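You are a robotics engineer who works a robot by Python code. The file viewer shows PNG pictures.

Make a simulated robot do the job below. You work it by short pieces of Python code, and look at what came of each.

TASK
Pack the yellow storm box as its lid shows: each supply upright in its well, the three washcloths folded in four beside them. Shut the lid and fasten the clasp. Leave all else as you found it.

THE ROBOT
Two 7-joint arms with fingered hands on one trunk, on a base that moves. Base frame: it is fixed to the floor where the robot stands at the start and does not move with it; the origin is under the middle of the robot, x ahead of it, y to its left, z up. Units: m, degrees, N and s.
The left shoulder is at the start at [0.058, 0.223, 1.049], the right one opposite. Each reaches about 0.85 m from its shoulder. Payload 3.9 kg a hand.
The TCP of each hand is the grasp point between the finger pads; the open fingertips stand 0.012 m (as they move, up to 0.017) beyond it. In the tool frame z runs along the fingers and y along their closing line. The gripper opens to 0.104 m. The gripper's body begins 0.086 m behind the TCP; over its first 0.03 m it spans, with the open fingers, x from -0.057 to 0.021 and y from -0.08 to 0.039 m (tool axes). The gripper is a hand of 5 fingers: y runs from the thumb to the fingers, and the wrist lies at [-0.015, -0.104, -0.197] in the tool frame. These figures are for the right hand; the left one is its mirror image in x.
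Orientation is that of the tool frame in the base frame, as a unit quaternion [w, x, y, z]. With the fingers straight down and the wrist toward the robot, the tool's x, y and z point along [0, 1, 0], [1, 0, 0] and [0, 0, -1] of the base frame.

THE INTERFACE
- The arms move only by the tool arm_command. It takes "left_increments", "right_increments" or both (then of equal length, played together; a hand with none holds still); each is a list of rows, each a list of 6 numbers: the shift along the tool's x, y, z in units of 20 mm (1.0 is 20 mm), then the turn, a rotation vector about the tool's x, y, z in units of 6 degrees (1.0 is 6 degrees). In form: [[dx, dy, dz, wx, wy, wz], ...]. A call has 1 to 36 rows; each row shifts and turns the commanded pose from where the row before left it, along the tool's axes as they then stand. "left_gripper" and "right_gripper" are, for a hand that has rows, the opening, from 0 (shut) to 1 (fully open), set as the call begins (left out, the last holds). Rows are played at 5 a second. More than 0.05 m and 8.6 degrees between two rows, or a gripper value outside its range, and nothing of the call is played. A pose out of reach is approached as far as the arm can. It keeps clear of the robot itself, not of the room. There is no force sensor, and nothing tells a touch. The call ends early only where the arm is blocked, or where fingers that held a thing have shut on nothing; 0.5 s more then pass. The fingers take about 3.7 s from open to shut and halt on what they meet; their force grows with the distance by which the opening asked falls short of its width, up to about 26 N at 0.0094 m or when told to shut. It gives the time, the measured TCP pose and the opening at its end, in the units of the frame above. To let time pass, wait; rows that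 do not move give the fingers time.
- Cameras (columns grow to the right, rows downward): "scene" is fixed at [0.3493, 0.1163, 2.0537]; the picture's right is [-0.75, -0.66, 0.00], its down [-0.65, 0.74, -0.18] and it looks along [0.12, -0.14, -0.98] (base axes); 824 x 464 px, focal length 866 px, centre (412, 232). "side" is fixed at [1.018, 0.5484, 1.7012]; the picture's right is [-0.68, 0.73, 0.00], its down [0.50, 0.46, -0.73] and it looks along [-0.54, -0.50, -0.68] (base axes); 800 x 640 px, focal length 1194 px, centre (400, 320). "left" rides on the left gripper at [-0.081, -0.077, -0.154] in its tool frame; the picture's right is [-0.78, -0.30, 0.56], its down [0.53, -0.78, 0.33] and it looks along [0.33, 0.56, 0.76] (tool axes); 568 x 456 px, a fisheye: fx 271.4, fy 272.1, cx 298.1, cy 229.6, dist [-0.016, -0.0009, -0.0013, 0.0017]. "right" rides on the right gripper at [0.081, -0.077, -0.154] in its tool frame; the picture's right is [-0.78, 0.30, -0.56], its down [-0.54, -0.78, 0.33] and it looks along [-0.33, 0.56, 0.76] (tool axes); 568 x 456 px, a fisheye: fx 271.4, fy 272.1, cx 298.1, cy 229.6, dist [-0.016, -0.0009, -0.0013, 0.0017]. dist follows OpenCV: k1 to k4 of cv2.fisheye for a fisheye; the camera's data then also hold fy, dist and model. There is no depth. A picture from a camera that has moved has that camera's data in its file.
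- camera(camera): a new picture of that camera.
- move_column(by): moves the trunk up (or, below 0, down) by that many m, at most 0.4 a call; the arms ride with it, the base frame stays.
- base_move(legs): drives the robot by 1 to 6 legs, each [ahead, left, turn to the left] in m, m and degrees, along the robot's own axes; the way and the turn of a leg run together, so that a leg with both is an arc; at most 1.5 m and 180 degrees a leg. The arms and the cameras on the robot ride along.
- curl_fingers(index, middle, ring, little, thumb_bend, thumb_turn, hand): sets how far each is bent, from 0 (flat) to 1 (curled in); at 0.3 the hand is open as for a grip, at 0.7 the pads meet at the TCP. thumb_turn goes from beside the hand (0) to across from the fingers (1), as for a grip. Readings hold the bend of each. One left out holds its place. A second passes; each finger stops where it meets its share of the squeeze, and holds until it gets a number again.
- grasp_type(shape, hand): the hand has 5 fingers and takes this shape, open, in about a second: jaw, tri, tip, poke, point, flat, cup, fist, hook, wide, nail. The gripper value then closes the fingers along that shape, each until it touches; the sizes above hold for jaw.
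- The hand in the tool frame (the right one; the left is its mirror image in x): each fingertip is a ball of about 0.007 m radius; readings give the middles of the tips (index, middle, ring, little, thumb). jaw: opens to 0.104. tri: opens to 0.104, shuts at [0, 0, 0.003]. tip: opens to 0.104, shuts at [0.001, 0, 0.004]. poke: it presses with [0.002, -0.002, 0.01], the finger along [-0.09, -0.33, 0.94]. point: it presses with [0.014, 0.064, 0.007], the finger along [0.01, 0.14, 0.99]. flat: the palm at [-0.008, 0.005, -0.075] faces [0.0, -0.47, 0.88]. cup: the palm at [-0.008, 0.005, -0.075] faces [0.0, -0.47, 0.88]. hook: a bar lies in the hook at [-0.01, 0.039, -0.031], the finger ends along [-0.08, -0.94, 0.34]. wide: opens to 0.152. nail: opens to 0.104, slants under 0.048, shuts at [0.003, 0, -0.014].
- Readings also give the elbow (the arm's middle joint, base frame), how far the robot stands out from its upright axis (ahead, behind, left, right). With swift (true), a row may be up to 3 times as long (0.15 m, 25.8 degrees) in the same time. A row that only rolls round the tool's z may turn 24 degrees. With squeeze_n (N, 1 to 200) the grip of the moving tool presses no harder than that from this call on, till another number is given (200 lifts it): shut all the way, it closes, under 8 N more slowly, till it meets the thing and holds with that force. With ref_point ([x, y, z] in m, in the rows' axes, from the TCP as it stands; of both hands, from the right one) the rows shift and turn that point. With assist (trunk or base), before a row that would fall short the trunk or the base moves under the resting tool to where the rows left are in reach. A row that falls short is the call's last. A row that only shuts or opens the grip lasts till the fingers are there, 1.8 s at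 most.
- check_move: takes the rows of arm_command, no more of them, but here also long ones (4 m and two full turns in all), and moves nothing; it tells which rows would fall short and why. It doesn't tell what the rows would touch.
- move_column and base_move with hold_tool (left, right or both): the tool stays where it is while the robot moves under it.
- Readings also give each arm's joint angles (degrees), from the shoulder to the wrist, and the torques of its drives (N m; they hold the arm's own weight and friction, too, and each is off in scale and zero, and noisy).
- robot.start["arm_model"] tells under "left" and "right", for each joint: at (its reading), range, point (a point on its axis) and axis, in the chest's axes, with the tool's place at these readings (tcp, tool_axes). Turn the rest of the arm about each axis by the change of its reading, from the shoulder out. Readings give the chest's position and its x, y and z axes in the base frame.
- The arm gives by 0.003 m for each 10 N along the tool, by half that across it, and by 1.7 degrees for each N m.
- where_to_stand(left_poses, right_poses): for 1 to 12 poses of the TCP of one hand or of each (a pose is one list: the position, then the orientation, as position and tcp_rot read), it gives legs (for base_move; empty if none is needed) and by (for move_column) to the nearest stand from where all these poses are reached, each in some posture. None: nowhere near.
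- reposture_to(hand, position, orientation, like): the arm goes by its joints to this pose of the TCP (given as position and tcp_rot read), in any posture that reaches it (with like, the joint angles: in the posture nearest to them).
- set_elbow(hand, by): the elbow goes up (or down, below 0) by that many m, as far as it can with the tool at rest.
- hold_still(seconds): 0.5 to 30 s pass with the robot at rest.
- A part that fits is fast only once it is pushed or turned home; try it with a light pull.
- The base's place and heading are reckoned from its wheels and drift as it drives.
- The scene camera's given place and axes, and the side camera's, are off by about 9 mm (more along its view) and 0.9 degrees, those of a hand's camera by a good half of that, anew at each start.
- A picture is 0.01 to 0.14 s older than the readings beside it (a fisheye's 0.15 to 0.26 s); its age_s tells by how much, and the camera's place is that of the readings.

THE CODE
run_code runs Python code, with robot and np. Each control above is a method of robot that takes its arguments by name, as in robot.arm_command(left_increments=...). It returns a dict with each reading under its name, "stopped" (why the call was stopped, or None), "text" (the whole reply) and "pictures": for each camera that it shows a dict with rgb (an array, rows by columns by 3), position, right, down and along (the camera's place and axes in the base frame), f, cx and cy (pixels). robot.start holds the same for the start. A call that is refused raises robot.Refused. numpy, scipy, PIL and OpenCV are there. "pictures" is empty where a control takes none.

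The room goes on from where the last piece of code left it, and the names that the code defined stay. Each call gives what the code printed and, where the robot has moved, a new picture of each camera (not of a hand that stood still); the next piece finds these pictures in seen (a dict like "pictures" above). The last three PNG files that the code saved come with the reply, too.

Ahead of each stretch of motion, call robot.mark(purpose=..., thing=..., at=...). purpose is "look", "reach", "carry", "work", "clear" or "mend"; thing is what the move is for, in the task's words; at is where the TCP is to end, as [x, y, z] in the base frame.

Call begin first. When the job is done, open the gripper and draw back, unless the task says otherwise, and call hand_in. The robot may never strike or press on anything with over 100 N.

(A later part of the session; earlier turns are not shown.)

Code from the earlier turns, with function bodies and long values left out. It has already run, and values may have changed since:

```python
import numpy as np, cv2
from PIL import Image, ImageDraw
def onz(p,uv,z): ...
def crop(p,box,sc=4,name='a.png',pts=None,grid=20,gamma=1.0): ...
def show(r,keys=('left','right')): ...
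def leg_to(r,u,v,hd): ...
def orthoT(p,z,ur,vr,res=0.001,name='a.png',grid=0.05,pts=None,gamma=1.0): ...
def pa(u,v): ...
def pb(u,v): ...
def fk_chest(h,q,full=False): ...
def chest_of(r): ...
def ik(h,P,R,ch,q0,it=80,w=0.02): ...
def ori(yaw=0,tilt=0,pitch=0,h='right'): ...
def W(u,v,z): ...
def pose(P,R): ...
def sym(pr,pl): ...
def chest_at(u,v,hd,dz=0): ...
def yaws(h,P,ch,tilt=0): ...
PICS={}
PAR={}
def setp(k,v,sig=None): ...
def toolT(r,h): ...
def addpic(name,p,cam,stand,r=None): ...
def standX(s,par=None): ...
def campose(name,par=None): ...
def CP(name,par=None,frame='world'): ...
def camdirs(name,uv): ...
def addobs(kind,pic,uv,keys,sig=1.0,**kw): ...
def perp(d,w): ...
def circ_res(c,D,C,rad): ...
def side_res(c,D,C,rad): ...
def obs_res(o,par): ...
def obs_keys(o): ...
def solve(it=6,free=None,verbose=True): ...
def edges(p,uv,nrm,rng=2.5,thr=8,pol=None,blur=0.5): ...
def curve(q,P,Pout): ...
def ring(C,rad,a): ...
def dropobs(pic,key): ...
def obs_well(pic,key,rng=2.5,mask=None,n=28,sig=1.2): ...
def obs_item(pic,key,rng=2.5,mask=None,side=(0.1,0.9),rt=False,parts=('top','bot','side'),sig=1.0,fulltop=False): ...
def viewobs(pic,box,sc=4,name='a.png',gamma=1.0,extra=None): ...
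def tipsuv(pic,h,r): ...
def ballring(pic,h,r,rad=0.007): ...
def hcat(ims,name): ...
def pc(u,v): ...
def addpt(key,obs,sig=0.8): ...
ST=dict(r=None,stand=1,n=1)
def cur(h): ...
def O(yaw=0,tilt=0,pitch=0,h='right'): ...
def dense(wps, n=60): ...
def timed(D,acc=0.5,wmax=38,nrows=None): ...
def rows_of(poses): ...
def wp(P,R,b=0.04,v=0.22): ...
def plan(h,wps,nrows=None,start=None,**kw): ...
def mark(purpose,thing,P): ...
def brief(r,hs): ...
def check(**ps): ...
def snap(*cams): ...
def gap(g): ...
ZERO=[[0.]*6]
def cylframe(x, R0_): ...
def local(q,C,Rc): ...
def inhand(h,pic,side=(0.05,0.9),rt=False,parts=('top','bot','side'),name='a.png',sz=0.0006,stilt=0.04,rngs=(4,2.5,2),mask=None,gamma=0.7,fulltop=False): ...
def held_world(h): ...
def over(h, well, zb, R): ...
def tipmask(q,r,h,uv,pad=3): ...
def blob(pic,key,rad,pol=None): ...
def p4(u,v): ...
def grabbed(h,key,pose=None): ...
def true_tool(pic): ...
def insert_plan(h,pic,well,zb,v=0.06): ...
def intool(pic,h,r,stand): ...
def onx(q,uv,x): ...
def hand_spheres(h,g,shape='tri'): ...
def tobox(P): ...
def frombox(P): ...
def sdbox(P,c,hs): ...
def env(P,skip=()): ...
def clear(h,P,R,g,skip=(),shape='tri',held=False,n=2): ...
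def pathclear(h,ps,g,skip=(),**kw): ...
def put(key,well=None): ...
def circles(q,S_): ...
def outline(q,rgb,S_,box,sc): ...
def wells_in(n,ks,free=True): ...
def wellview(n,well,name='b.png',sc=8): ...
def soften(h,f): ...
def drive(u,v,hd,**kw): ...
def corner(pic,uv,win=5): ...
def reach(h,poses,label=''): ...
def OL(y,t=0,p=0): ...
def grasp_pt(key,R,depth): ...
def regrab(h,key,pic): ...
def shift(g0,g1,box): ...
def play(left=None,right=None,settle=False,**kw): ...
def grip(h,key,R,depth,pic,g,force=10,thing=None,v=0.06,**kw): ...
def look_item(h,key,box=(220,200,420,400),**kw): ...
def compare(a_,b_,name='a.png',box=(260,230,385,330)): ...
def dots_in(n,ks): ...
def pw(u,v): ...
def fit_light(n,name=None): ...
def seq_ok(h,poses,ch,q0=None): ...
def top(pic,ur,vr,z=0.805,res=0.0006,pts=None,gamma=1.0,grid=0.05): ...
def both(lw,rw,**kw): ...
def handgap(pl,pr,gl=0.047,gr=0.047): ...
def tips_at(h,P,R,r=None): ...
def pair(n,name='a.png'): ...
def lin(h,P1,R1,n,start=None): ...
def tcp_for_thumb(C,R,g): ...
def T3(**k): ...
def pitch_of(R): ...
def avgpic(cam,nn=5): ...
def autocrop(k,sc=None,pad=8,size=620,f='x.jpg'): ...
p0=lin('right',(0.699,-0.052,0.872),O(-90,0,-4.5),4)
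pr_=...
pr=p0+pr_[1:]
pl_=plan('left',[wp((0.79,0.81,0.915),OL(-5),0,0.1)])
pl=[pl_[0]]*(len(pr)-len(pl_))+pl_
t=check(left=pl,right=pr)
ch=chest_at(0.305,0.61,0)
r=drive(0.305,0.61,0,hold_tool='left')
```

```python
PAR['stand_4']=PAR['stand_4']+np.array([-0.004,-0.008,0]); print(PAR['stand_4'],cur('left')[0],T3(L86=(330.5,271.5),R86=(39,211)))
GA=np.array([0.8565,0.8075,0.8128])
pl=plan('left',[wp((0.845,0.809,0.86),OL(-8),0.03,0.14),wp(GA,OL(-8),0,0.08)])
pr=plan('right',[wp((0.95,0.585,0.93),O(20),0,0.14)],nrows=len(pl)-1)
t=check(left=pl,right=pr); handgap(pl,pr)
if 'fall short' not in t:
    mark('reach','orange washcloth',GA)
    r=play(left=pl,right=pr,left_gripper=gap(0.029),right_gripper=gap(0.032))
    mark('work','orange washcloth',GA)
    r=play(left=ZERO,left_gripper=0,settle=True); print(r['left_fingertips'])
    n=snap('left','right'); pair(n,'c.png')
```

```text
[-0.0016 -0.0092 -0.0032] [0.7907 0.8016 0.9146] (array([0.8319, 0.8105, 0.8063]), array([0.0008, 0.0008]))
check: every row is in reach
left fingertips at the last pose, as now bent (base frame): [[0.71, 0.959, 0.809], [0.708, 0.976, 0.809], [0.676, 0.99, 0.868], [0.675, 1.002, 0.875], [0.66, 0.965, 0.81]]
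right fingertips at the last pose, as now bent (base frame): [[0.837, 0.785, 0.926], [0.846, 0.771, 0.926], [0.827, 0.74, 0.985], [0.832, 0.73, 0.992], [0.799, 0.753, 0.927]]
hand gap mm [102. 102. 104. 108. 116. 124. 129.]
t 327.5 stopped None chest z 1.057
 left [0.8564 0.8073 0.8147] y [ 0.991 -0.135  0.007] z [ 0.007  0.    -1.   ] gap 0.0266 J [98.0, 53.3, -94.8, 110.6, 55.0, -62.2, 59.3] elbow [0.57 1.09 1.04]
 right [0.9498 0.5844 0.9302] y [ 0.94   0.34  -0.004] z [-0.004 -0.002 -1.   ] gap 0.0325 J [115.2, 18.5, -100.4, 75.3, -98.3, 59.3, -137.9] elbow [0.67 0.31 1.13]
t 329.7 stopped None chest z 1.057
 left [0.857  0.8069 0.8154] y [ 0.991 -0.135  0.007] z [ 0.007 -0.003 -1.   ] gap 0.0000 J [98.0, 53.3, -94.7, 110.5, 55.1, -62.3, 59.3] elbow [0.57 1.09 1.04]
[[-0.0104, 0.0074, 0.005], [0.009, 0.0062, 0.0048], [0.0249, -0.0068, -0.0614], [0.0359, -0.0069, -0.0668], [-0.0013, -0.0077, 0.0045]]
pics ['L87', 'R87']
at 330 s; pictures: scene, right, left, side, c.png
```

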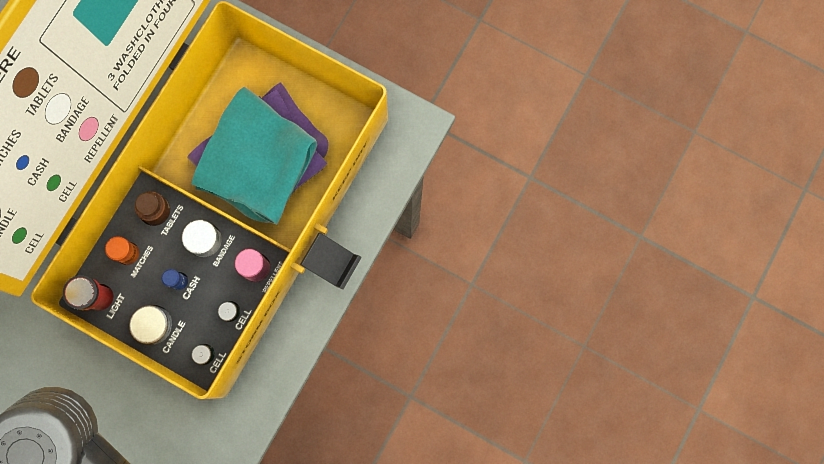

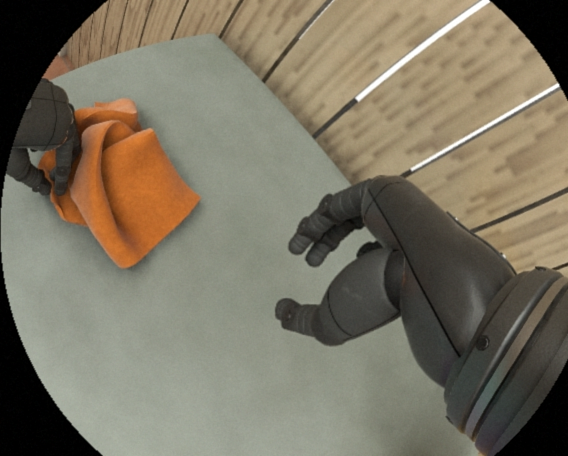

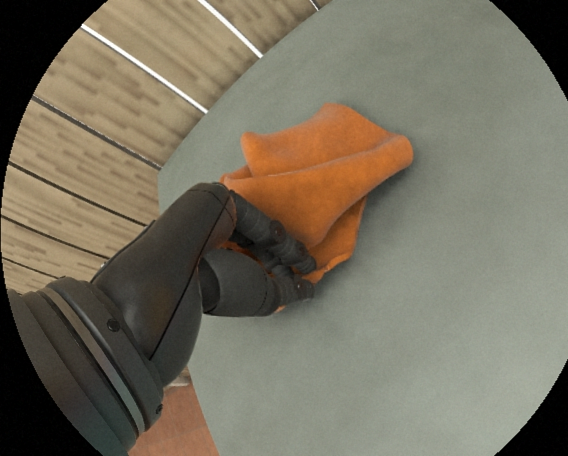

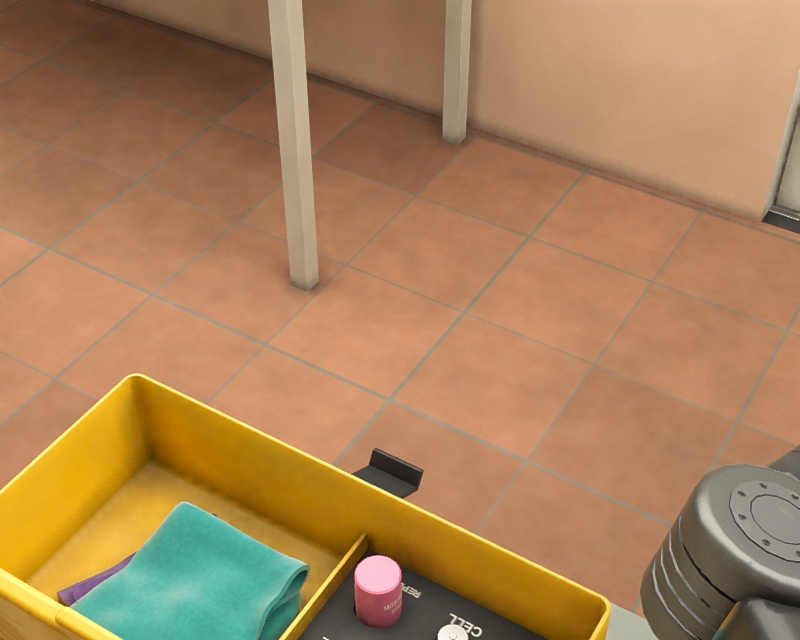

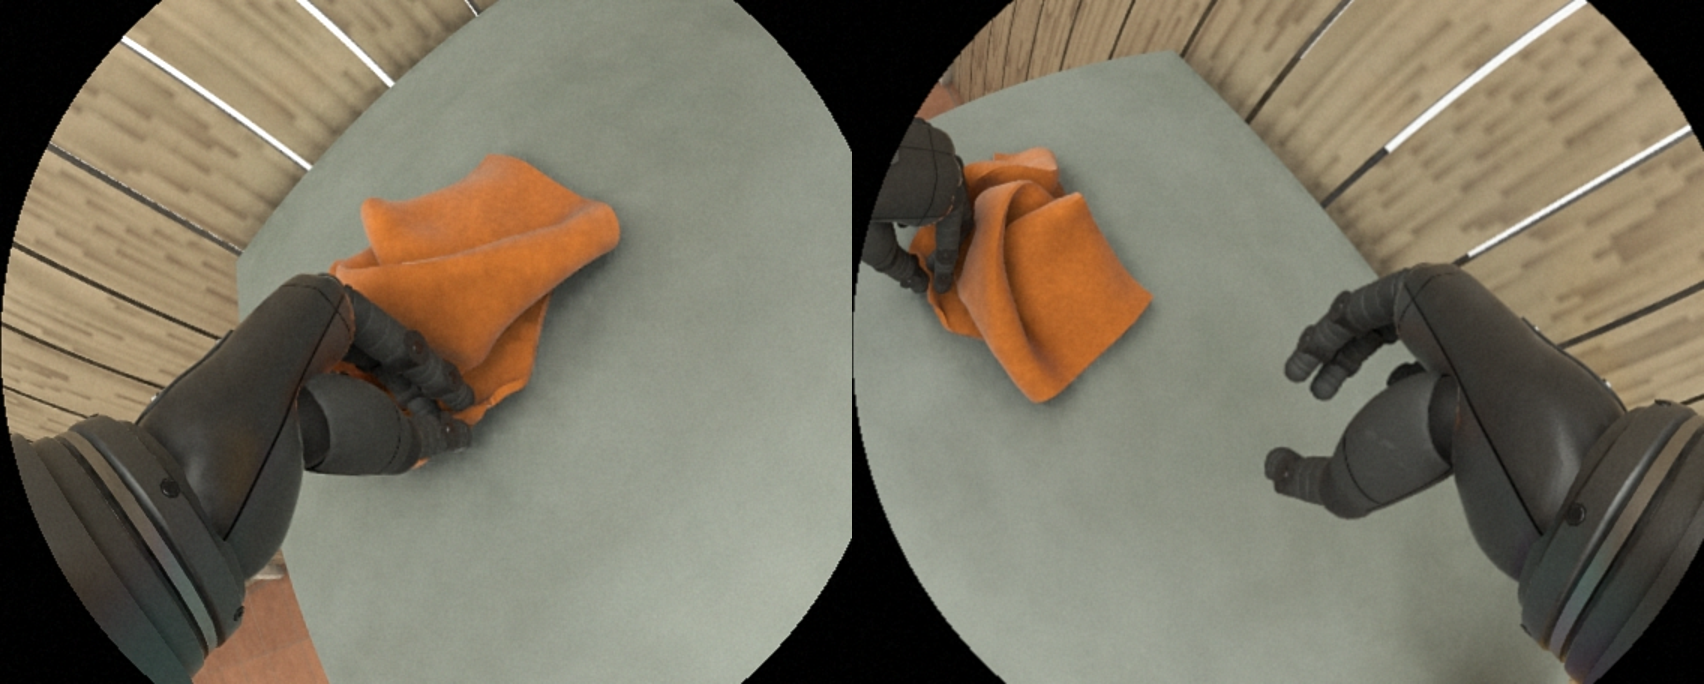

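```python
a=crop(PICS['L87']['p'],(240,200,380,330),6,'x.jpg',gamma=0.7); b=crop(PICS['R87']['p'],(0,90,210,280),4.2,'y.jpg',gamma=0.7)
hcat([Image.open('x.jpg'),Image.open('y.jpg')],'a.png')
hcat([top(k,(0.78,1.06),(0.63,0.93),z=0.806,res=0.0005,grid=0.02) for k in ('L87','R87')],'b.png')
```

```text
at 330 s; pictures: a.png, b.png
```

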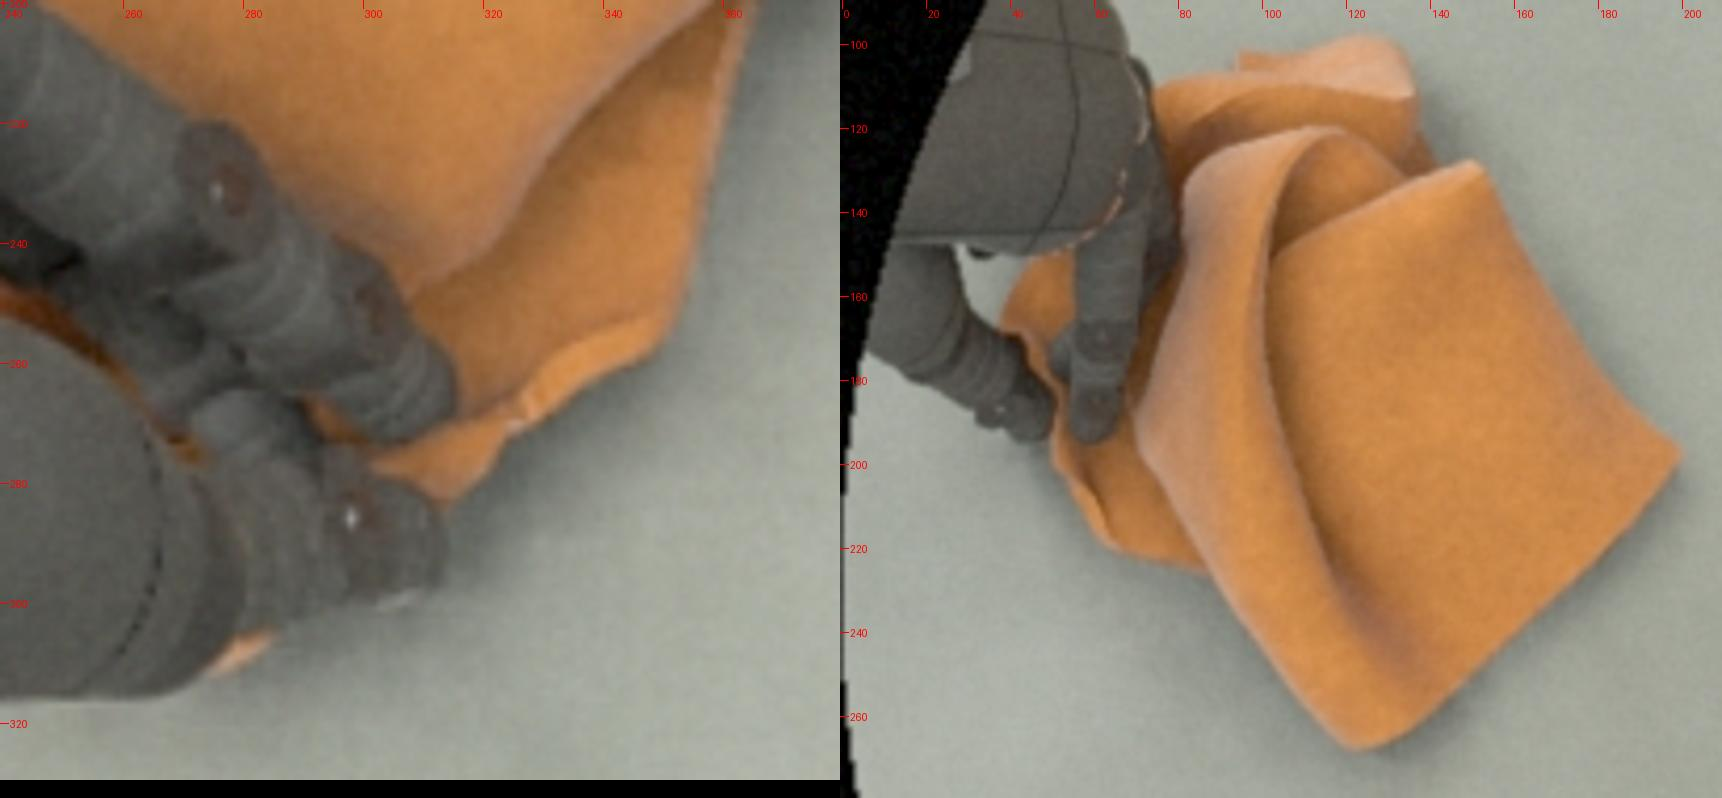

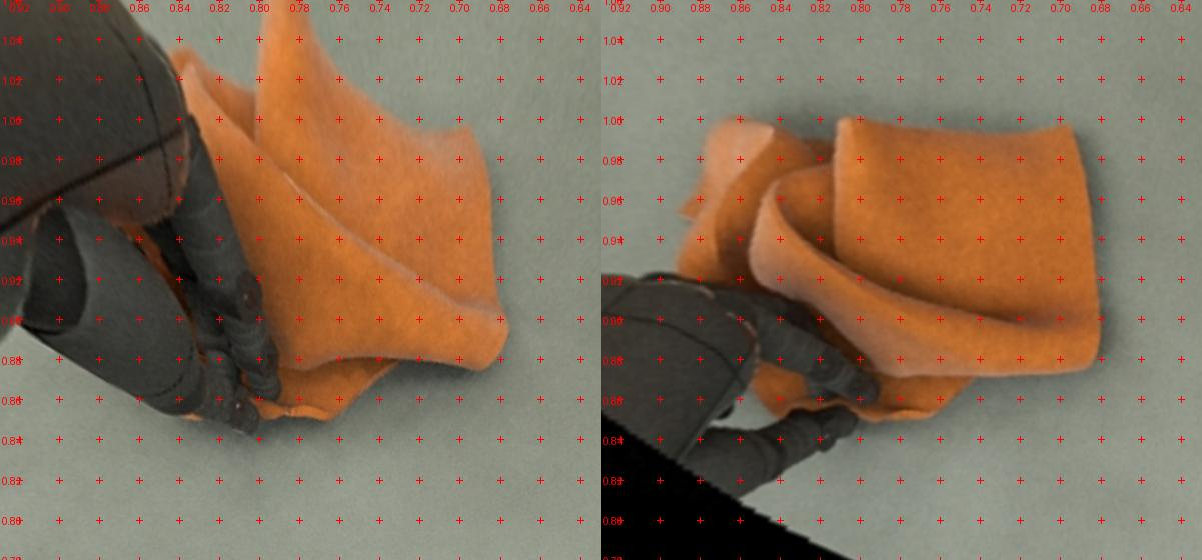

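```python
pl=plan('left',[wp((0.835,0.825,0.84),OL(-10),0.02,0.08),wp((0.795,0.865,0.862),OL(-20),0,0.1)],acc=0.3)
mark('work','orange washcloth',(0.795,0.865,0.862))
r=play(left=pl,settle=True)
n=snap('left','right'); pair(n,'c.png')
hcat([top(k,(0.76,1.06),(0.63,0.95),z=0.806,res=0.0005,grid=0.02) for k in n],'b.png')
```

```text
t 331.8 stopped None chest z 1.057
 left [0.795  0.866  0.8604] y [ 0.939 -0.345 -0.003] z [-0.003  0.001 -1.   ] gap 0.0000 J [102.3, 70.9, -91.2, 120.2, 71.2, -59.0, 34.8] elbow [0.49 1.14 1.05]
pics ['L88', 'R88']
at 332 s; pictures: scene, left, side, c.png, b.png
```

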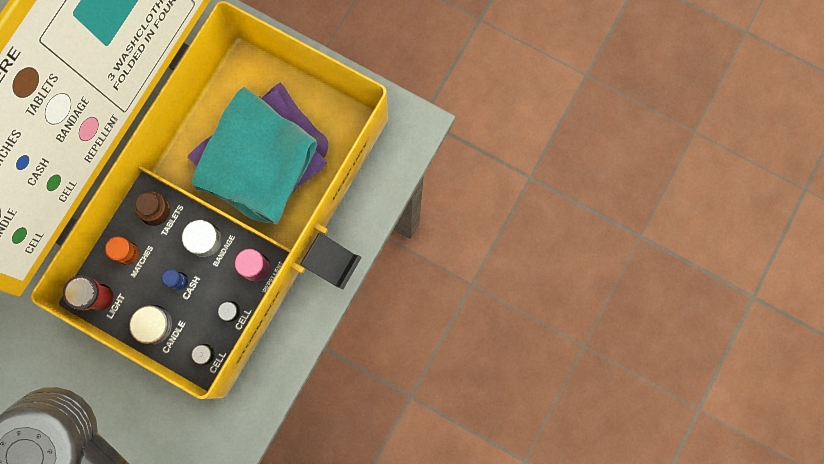

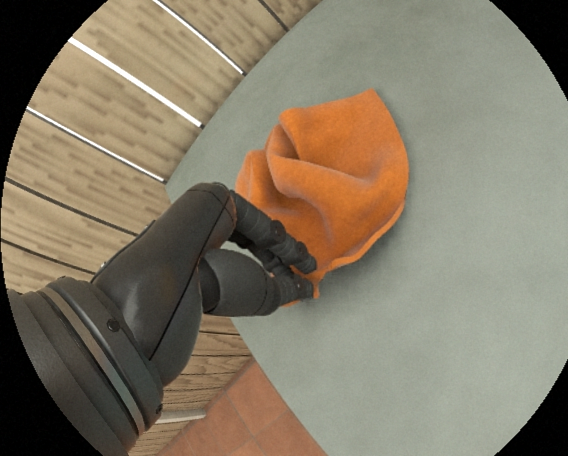

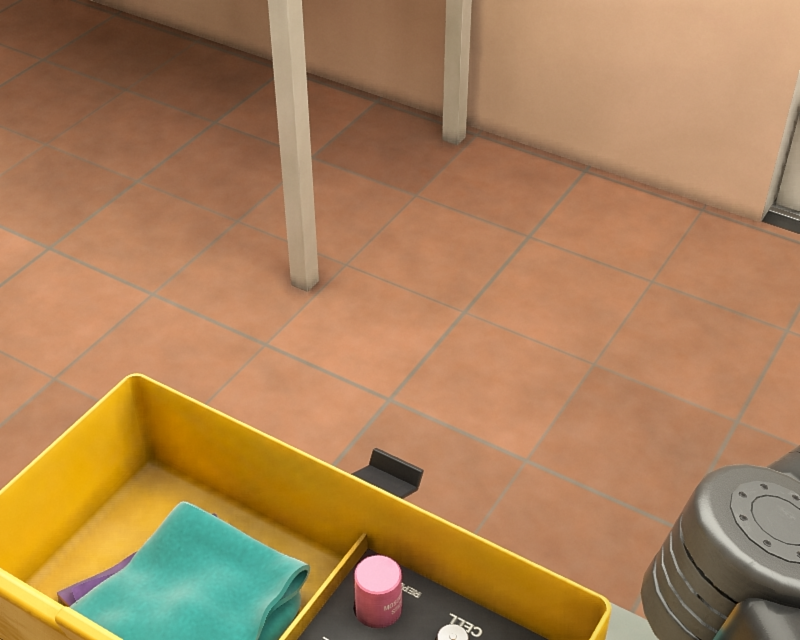

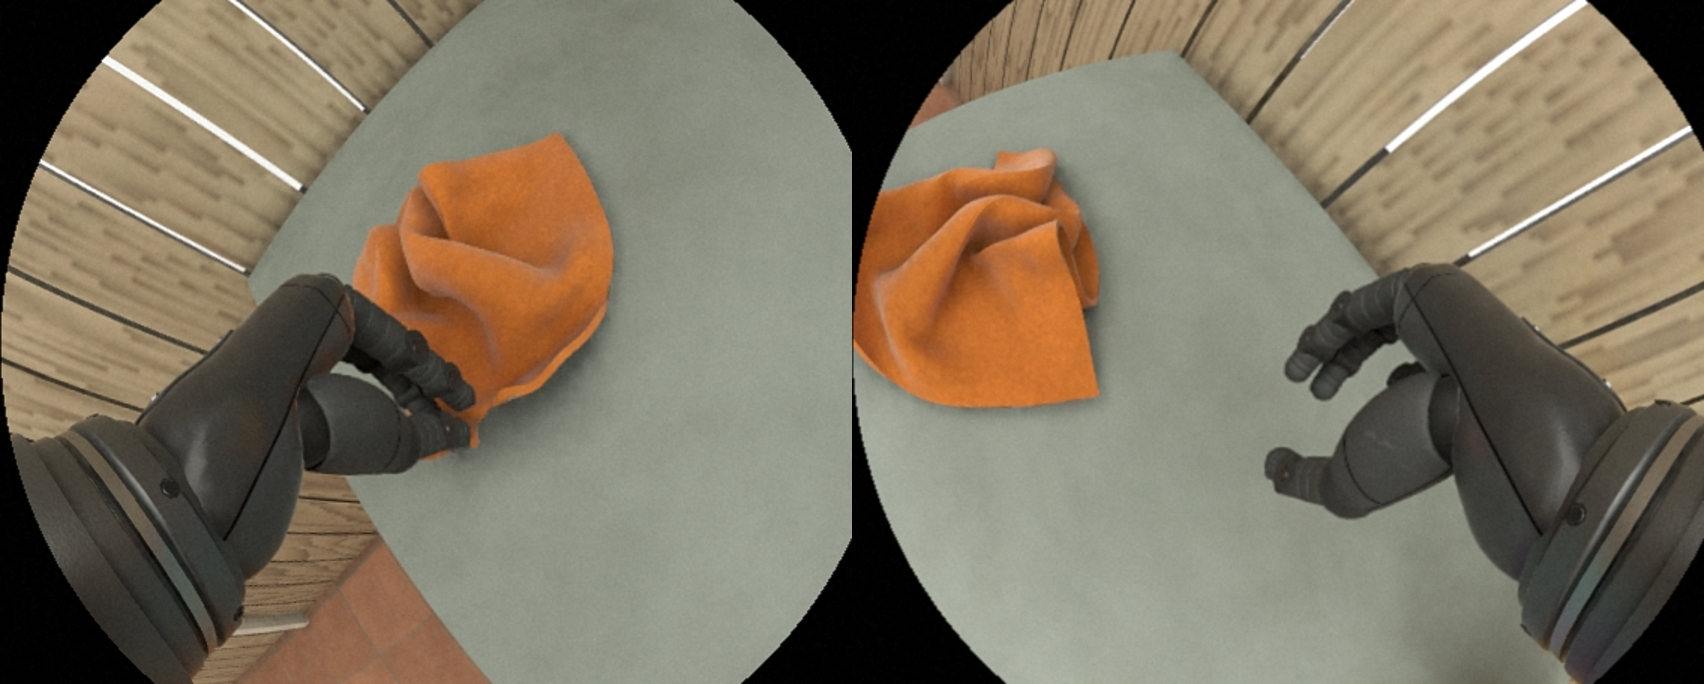

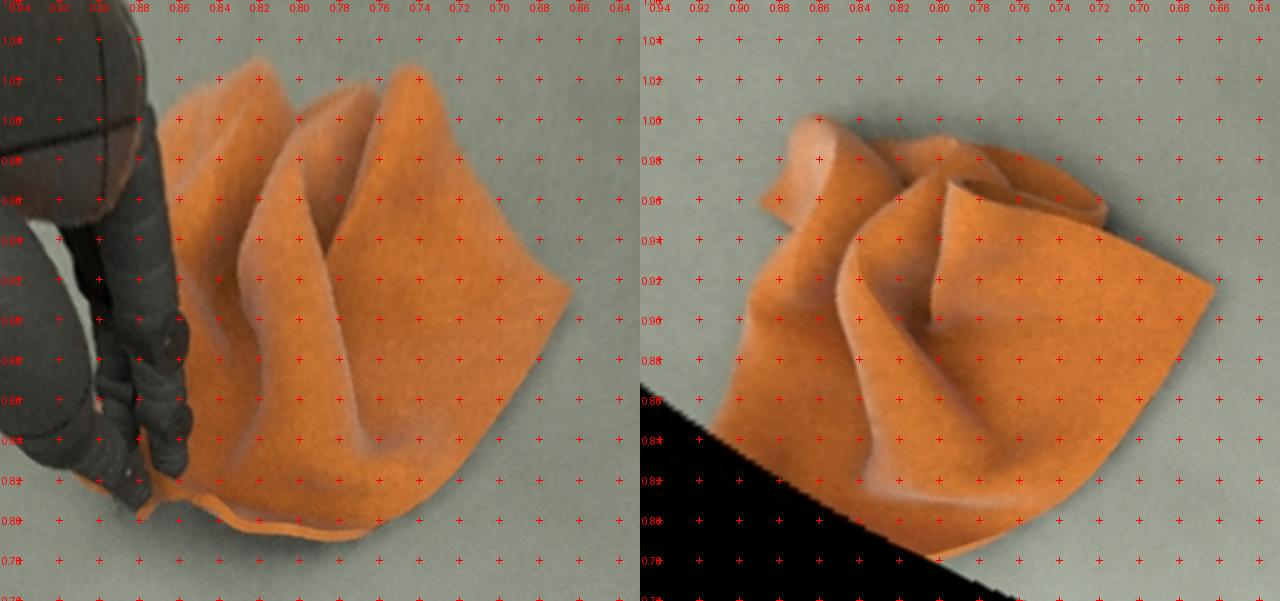

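```python
GB=np.array([0.9075,0.695,0.8126]); RB=O(18)
pr=plan('right',[wp(GB+[0.004,-0.01,0.05],RB,0.035,0.15),wp(GB,RB,0,0.08)])
t=check(right=pr); handgap([cur('left')]*len(pr),pr)
if 'fall short' not in t:
    mark('reach','orange washcloth',GB)
    r=play(right=pr)
    mark('work','orange washcloth',GB)
    r=play(right=ZERO,right_gripper=0,settle=True); print(r['right_fingertips'])
    n=snap('left','right'); pair(n,'c.png')
```

```text
check: every row is in reach
right fingertips at the last pose, as now bent (base frame): [[0.774, 0.884, 0.809], [0.782, 0.869, 0.809], [0.763, 0.84, 0.868], [0.768, 0.83, 0.874], [0.736, 0.854, 0.81]]
hand gap mm [205. 195. 172. 148. 125. 106.  86.  76.  71.]
t 334.3 stopped None chest z 1.057
 right [0.9082 0.6951 0.8144] y [0.95  0.311 0.012] z [ 0.011  0.004 -1.   ] gap 0.0328 J [106.3, 4.0, -106.8, 75.5, -114.6, 55.5, -113.9] elbow [0.69 0.39 1.08]
t 336.7 stopped None chest z 1.057
 right [0.908  0.6947 0.8148] y [0.951 0.309 0.009] z [ 0.008  0.003 -1.   ] gap 0.0000 J [106.3, 4.0, -106.8, 75.6, -114.4, 55.6, -113.9] elbow [0.69 0.39 1.08]
[[0.0093, 0.0031, 0.0034], [-0.0081, 0.005, 0.0055], [-0.0251, -0.0067, -0.0602], [-0.0356, -0.0083, -0.0665], [-0.0001, -0.0125, 0.0031]]
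pics ['L89', 'R89']
at 337 s; pictures: scene, right, side, c.png
```

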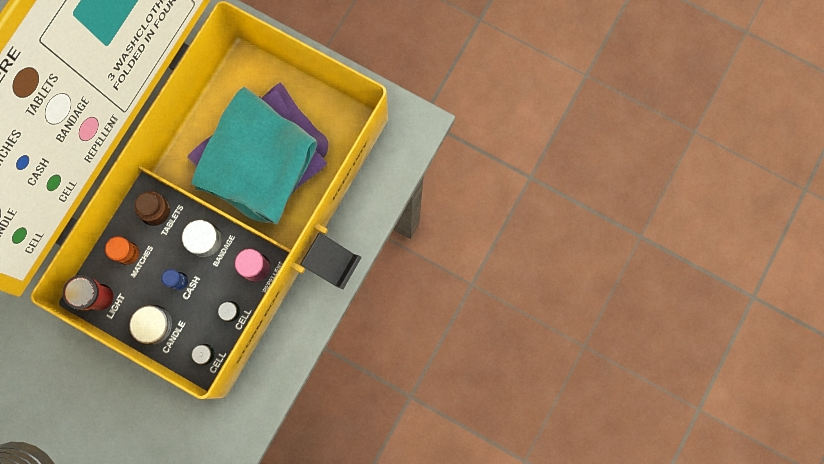

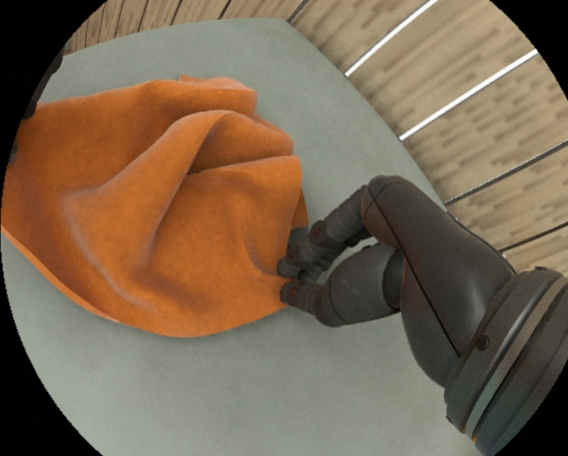

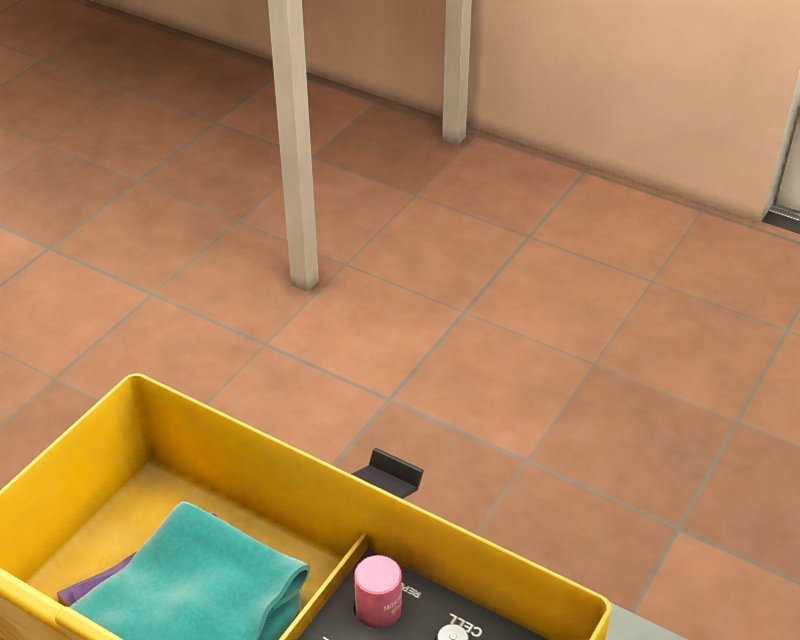

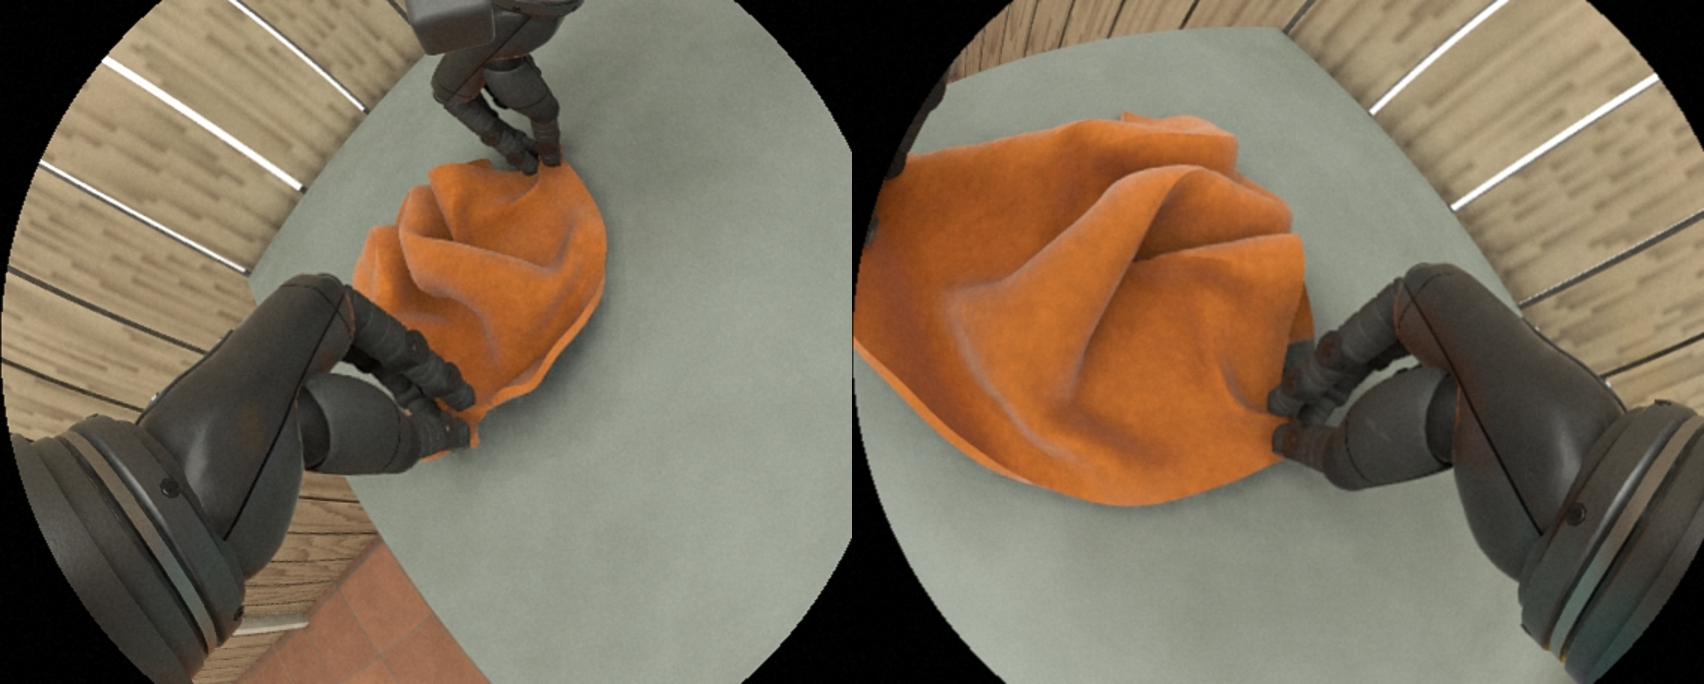

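```python
def duo(M,hd,sep): d=np.array([np.cos(np.radians(hd)),np.sin(np.radians(hd)),0])*sep/2; return np.array(M)+d,np.array(M)-d
L1_,R1_=duo((0.875,0.745,0.94),114,0.245); L2_,R2_=duo((0.93,0.675,1.08),98,0.252); L3_,R3_=duo((1.0,0.62,1.118),90,0.254)
lw=[wp(L1_,OL(-22,0,3),0.05,0.17),wp(L2_,OL(-25,0,12),0.05,0.17),wp(L3_,OL(-28,0,22),0,0.17)]
rw=[wp(R1_,O(5,0,3),0.05,0.17),wp(R2_,O(-10,0,12),0.05,0.17),wp(R3_,O(-20,0,22),0,0.17)]
pl,pr=both(lw,rw,acc=0.3); print(len(pl),np.round([np.linalg.norm(a[0]-b[0]) for a,b in zip(pl,pr)],3))
t=check(left=pl,right=pr); handgap(pl,pr)
```

```text
15 [0.21  0.212 0.215 0.22  0.224 0.226 0.226 0.229 0.232 0.234 0.237 0.241 0.248 0.252 0.254]
check: every row is in reach
left fingertips at the last pose, as now bent (base frame): [[0.842, 0.92, 1.115], [0.847, 0.94, 1.114], [0.818, 0.965, 1.177], [0.819, 0.978, 1.181], [0.832, 0.934, 1.109]]
right fingertips at the last pose, as now bent (base frame): [[0.893, 0.695, 1.114], [0.893, 0.677, 1.113], [0.855, 0.666, 1.17], [0.85, 0.656, 1.175], [0.878, 0.688, 1.108]]
hand gap mm [72. 73. 77. 83. 88. 92. 95. 92. 90. 87. 84. 84. 86. 88. 89.]
at 337 s; pictures: scene, side
```

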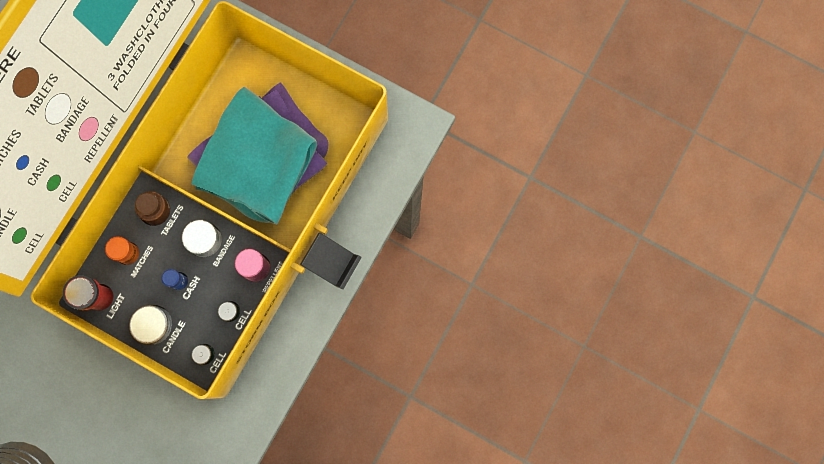

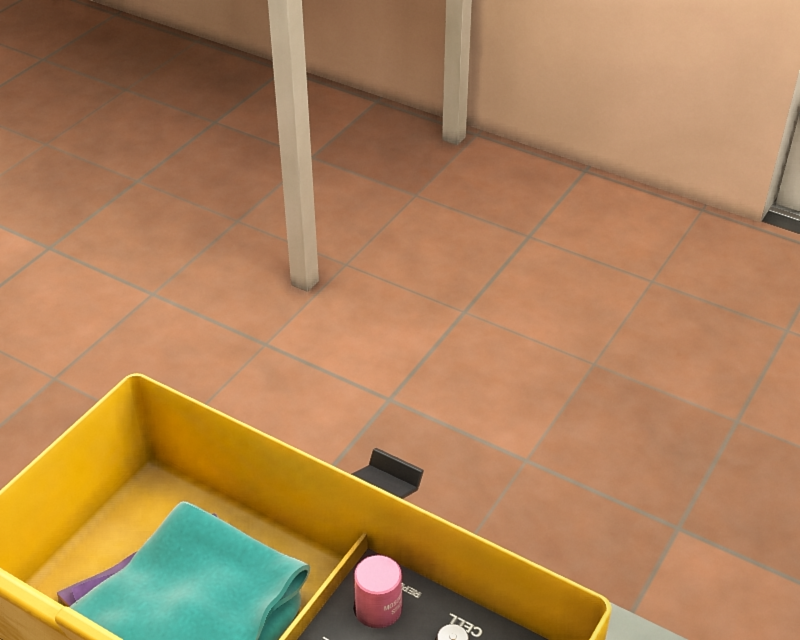

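```python
mark('work','orange washcloth',R3_)
r=play(left=pl,right=pr,settle=True)
n=snap('left','right'); pair(n,'c.png')
```

```text
t 340.0 stopped None chest z 1.058
 left [1.0011 0.743  1.1173] y [ 0.818 -0.437  0.374] z [ 0.328 -0.179 -0.927] gap 0.0000 J [117.0, 34.4, -79.3, 71.0, 85.5, -55.8, 12.9] elbow [0.63 1.01 1.14]
 right [1.001  0.4949 1.1159] y [ 0.874 -0.311  0.372] z [ 0.348 -0.132 -0.928] gap 0.0000 J [132.4, 15.4, -105.2, 69.9, -115.1, 77.4, -105.1] elbow [0.63 0.32 1.22]
pics ['L90', 'R90']
at 341 s; pictures: scene, right, left, side, c.png
```

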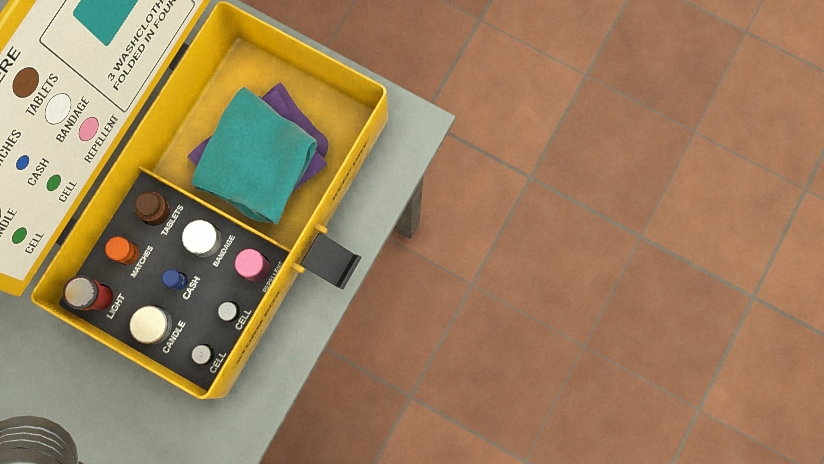

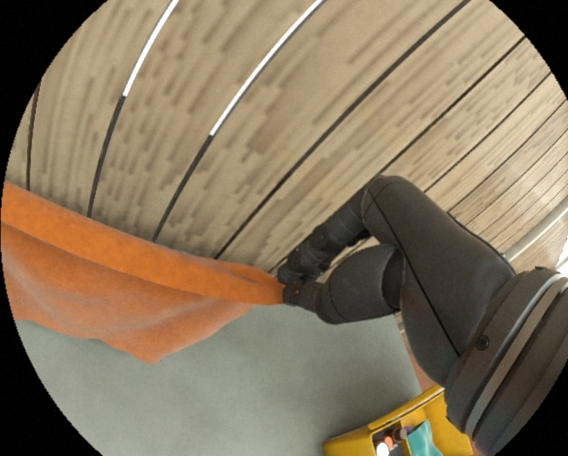

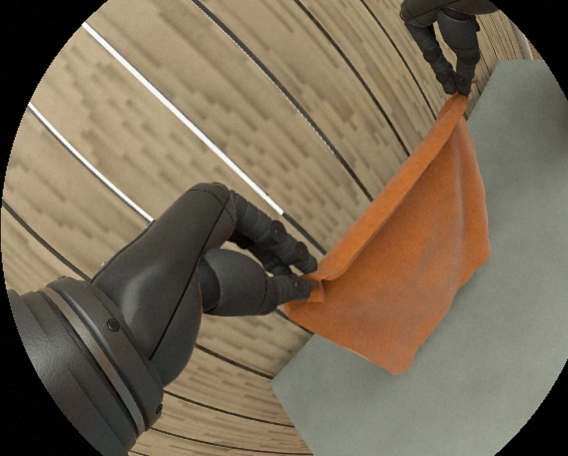

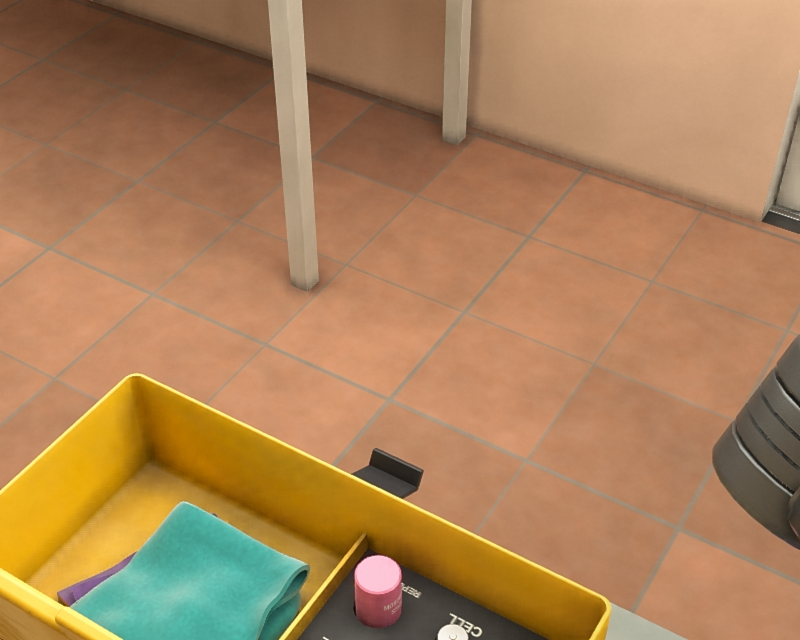

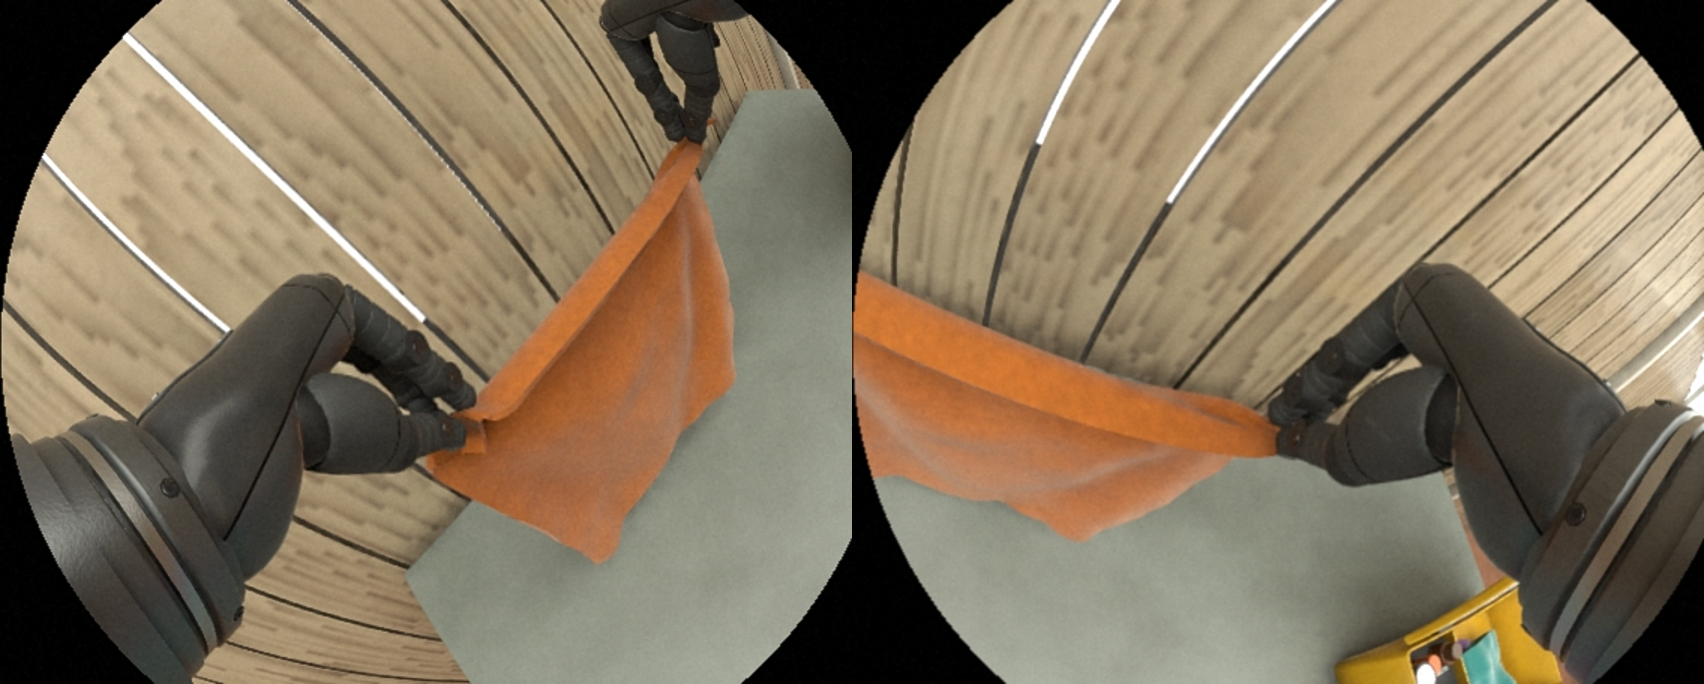

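```python
print(T3(L90=(490,255),R90=(153,362)))
for z in (0.81,0.83,0.85): print(z,onz(CP('L90'),(400,375),z))
a=crop(PICS['L90']['p'],(270,70,520,390),2.6,'x.jpg',gamma=0.8,grid=50); b=crop(PICS['R90']['p'],(0,170,320,380),3,'y.jpg',gamma=0.8,grid=50)
hcat([Image.open('x.jpg'),Image.open('y.jpg')],'a.png')
```

```text
(array([1.008 , 0.529 , 0.8316]), array([0.0003, 0.0003]))
0.81 [1.0255 0.7699 0.81  ]
0.83 [1.017  0.7681 0.83  ]
0.85 [1.0085 0.7662 0.85  ]
at 341 s; pictures: a.png
```

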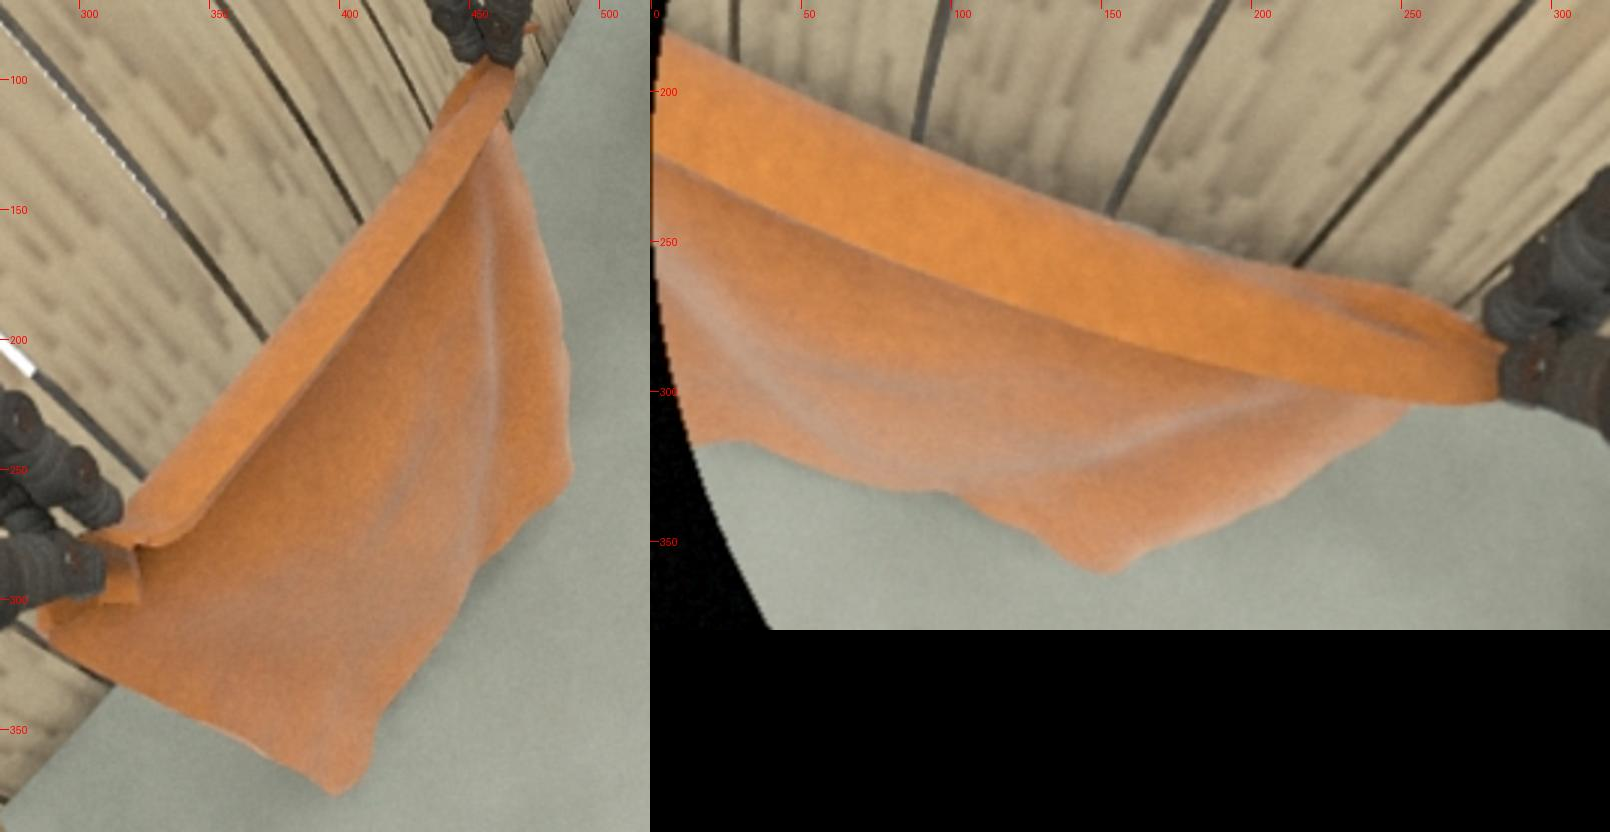

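```python
vl,vr=0.743,0.497
path=[(1.055,1.108,(-28,-25,26),0.015),(1.010,1.068,(-30,-30,22),0.02),(0.905,0.985,(-35,-38,12),0.04),(0.800,0.895,(-40,-42,3),0.04),(0.728,0.846,(-40,-42,-3),0)]
lw=[wp((u,vl,z),OL(a[0],0,a[2]),b,0.15) for u,z,a,b in path]
rw=[wp((u,vr,z),O(a[1],0,a[2]),b,0.15) for u,z,a,b in path]
pl,pr=both(lw,rw,acc=0.3); print(len(pl),np.round([np.linalg.norm(a[0]-b[0]) for a,b in zip(pl,pr)],3))
t=check(left=pl,right=pr); handgap(pl,pr)
if 'fall short' not in t:
    mark('work','orange washcloth',(0.728,vr,0.846))
    r=play(left=pl,right=pr,settle=True)
    n=snap('left','right'); pair(n,'c.png')
    hcat([top(k,(0.66,1.08),(0.42,0.82),z=0.805,res=0.0006) for k in n],'a.png')
```

```text
19 [0.248 0.248 0.247 0.246 0.246 0.246 0.246 0.246 0.246 0.246 0.246 0.246 0.246 0.246 0.246 0.246 0.246 0.246 0.246]
check: every row is in reach
left fingertips at the last pose, as now bent (base frame): [[0.569, 0.869, 0.84], [0.578, 0.887, 0.841], [0.581, 0.903, 0.912], [0.586, 0.914, 0.917], [0.563, 0.886, 0.842]]
right fingertips at the last pose, as now bent (base frame): [[0.622, 0.647, 0.842], [0.618, 0.629, 0.84], [0.604, 0.616, 0.911], [0.598, 0.607, 0.915], [0.608, 0.642, 0.842]]
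hand gap mm [ 84.  83.  82.  81.  84.  87.  87.  85.  84.  84.  85.  87.  88.  91.  93.  96.  99. 102. 103.]
t 347.4 stopped None chest z 1.057
 left [0.728  0.7442 0.8472] y [ 0.769 -0.638 -0.045] z [-0.035  0.028 -0.999] gap 0.0000 J [101.3, 58.5, -92.0, 130.5, 69.8, -60.5, 38.0] elbow [0.55 1.11 1.05]
 right [0.7288 0.4996 0.8459] y [ 0.738 -0.673 -0.052] z [-0.033  0.042 -0.999] gap 0.0000 J [117.2, 25.3, -108.1, 124.2, -105.3, 98.2, -40.6] elbow [0.65 0.27 1.13]
pics ['L91', 'R91']
at 347 s; pictures: scene, right, left, side, c.png, a.png
```

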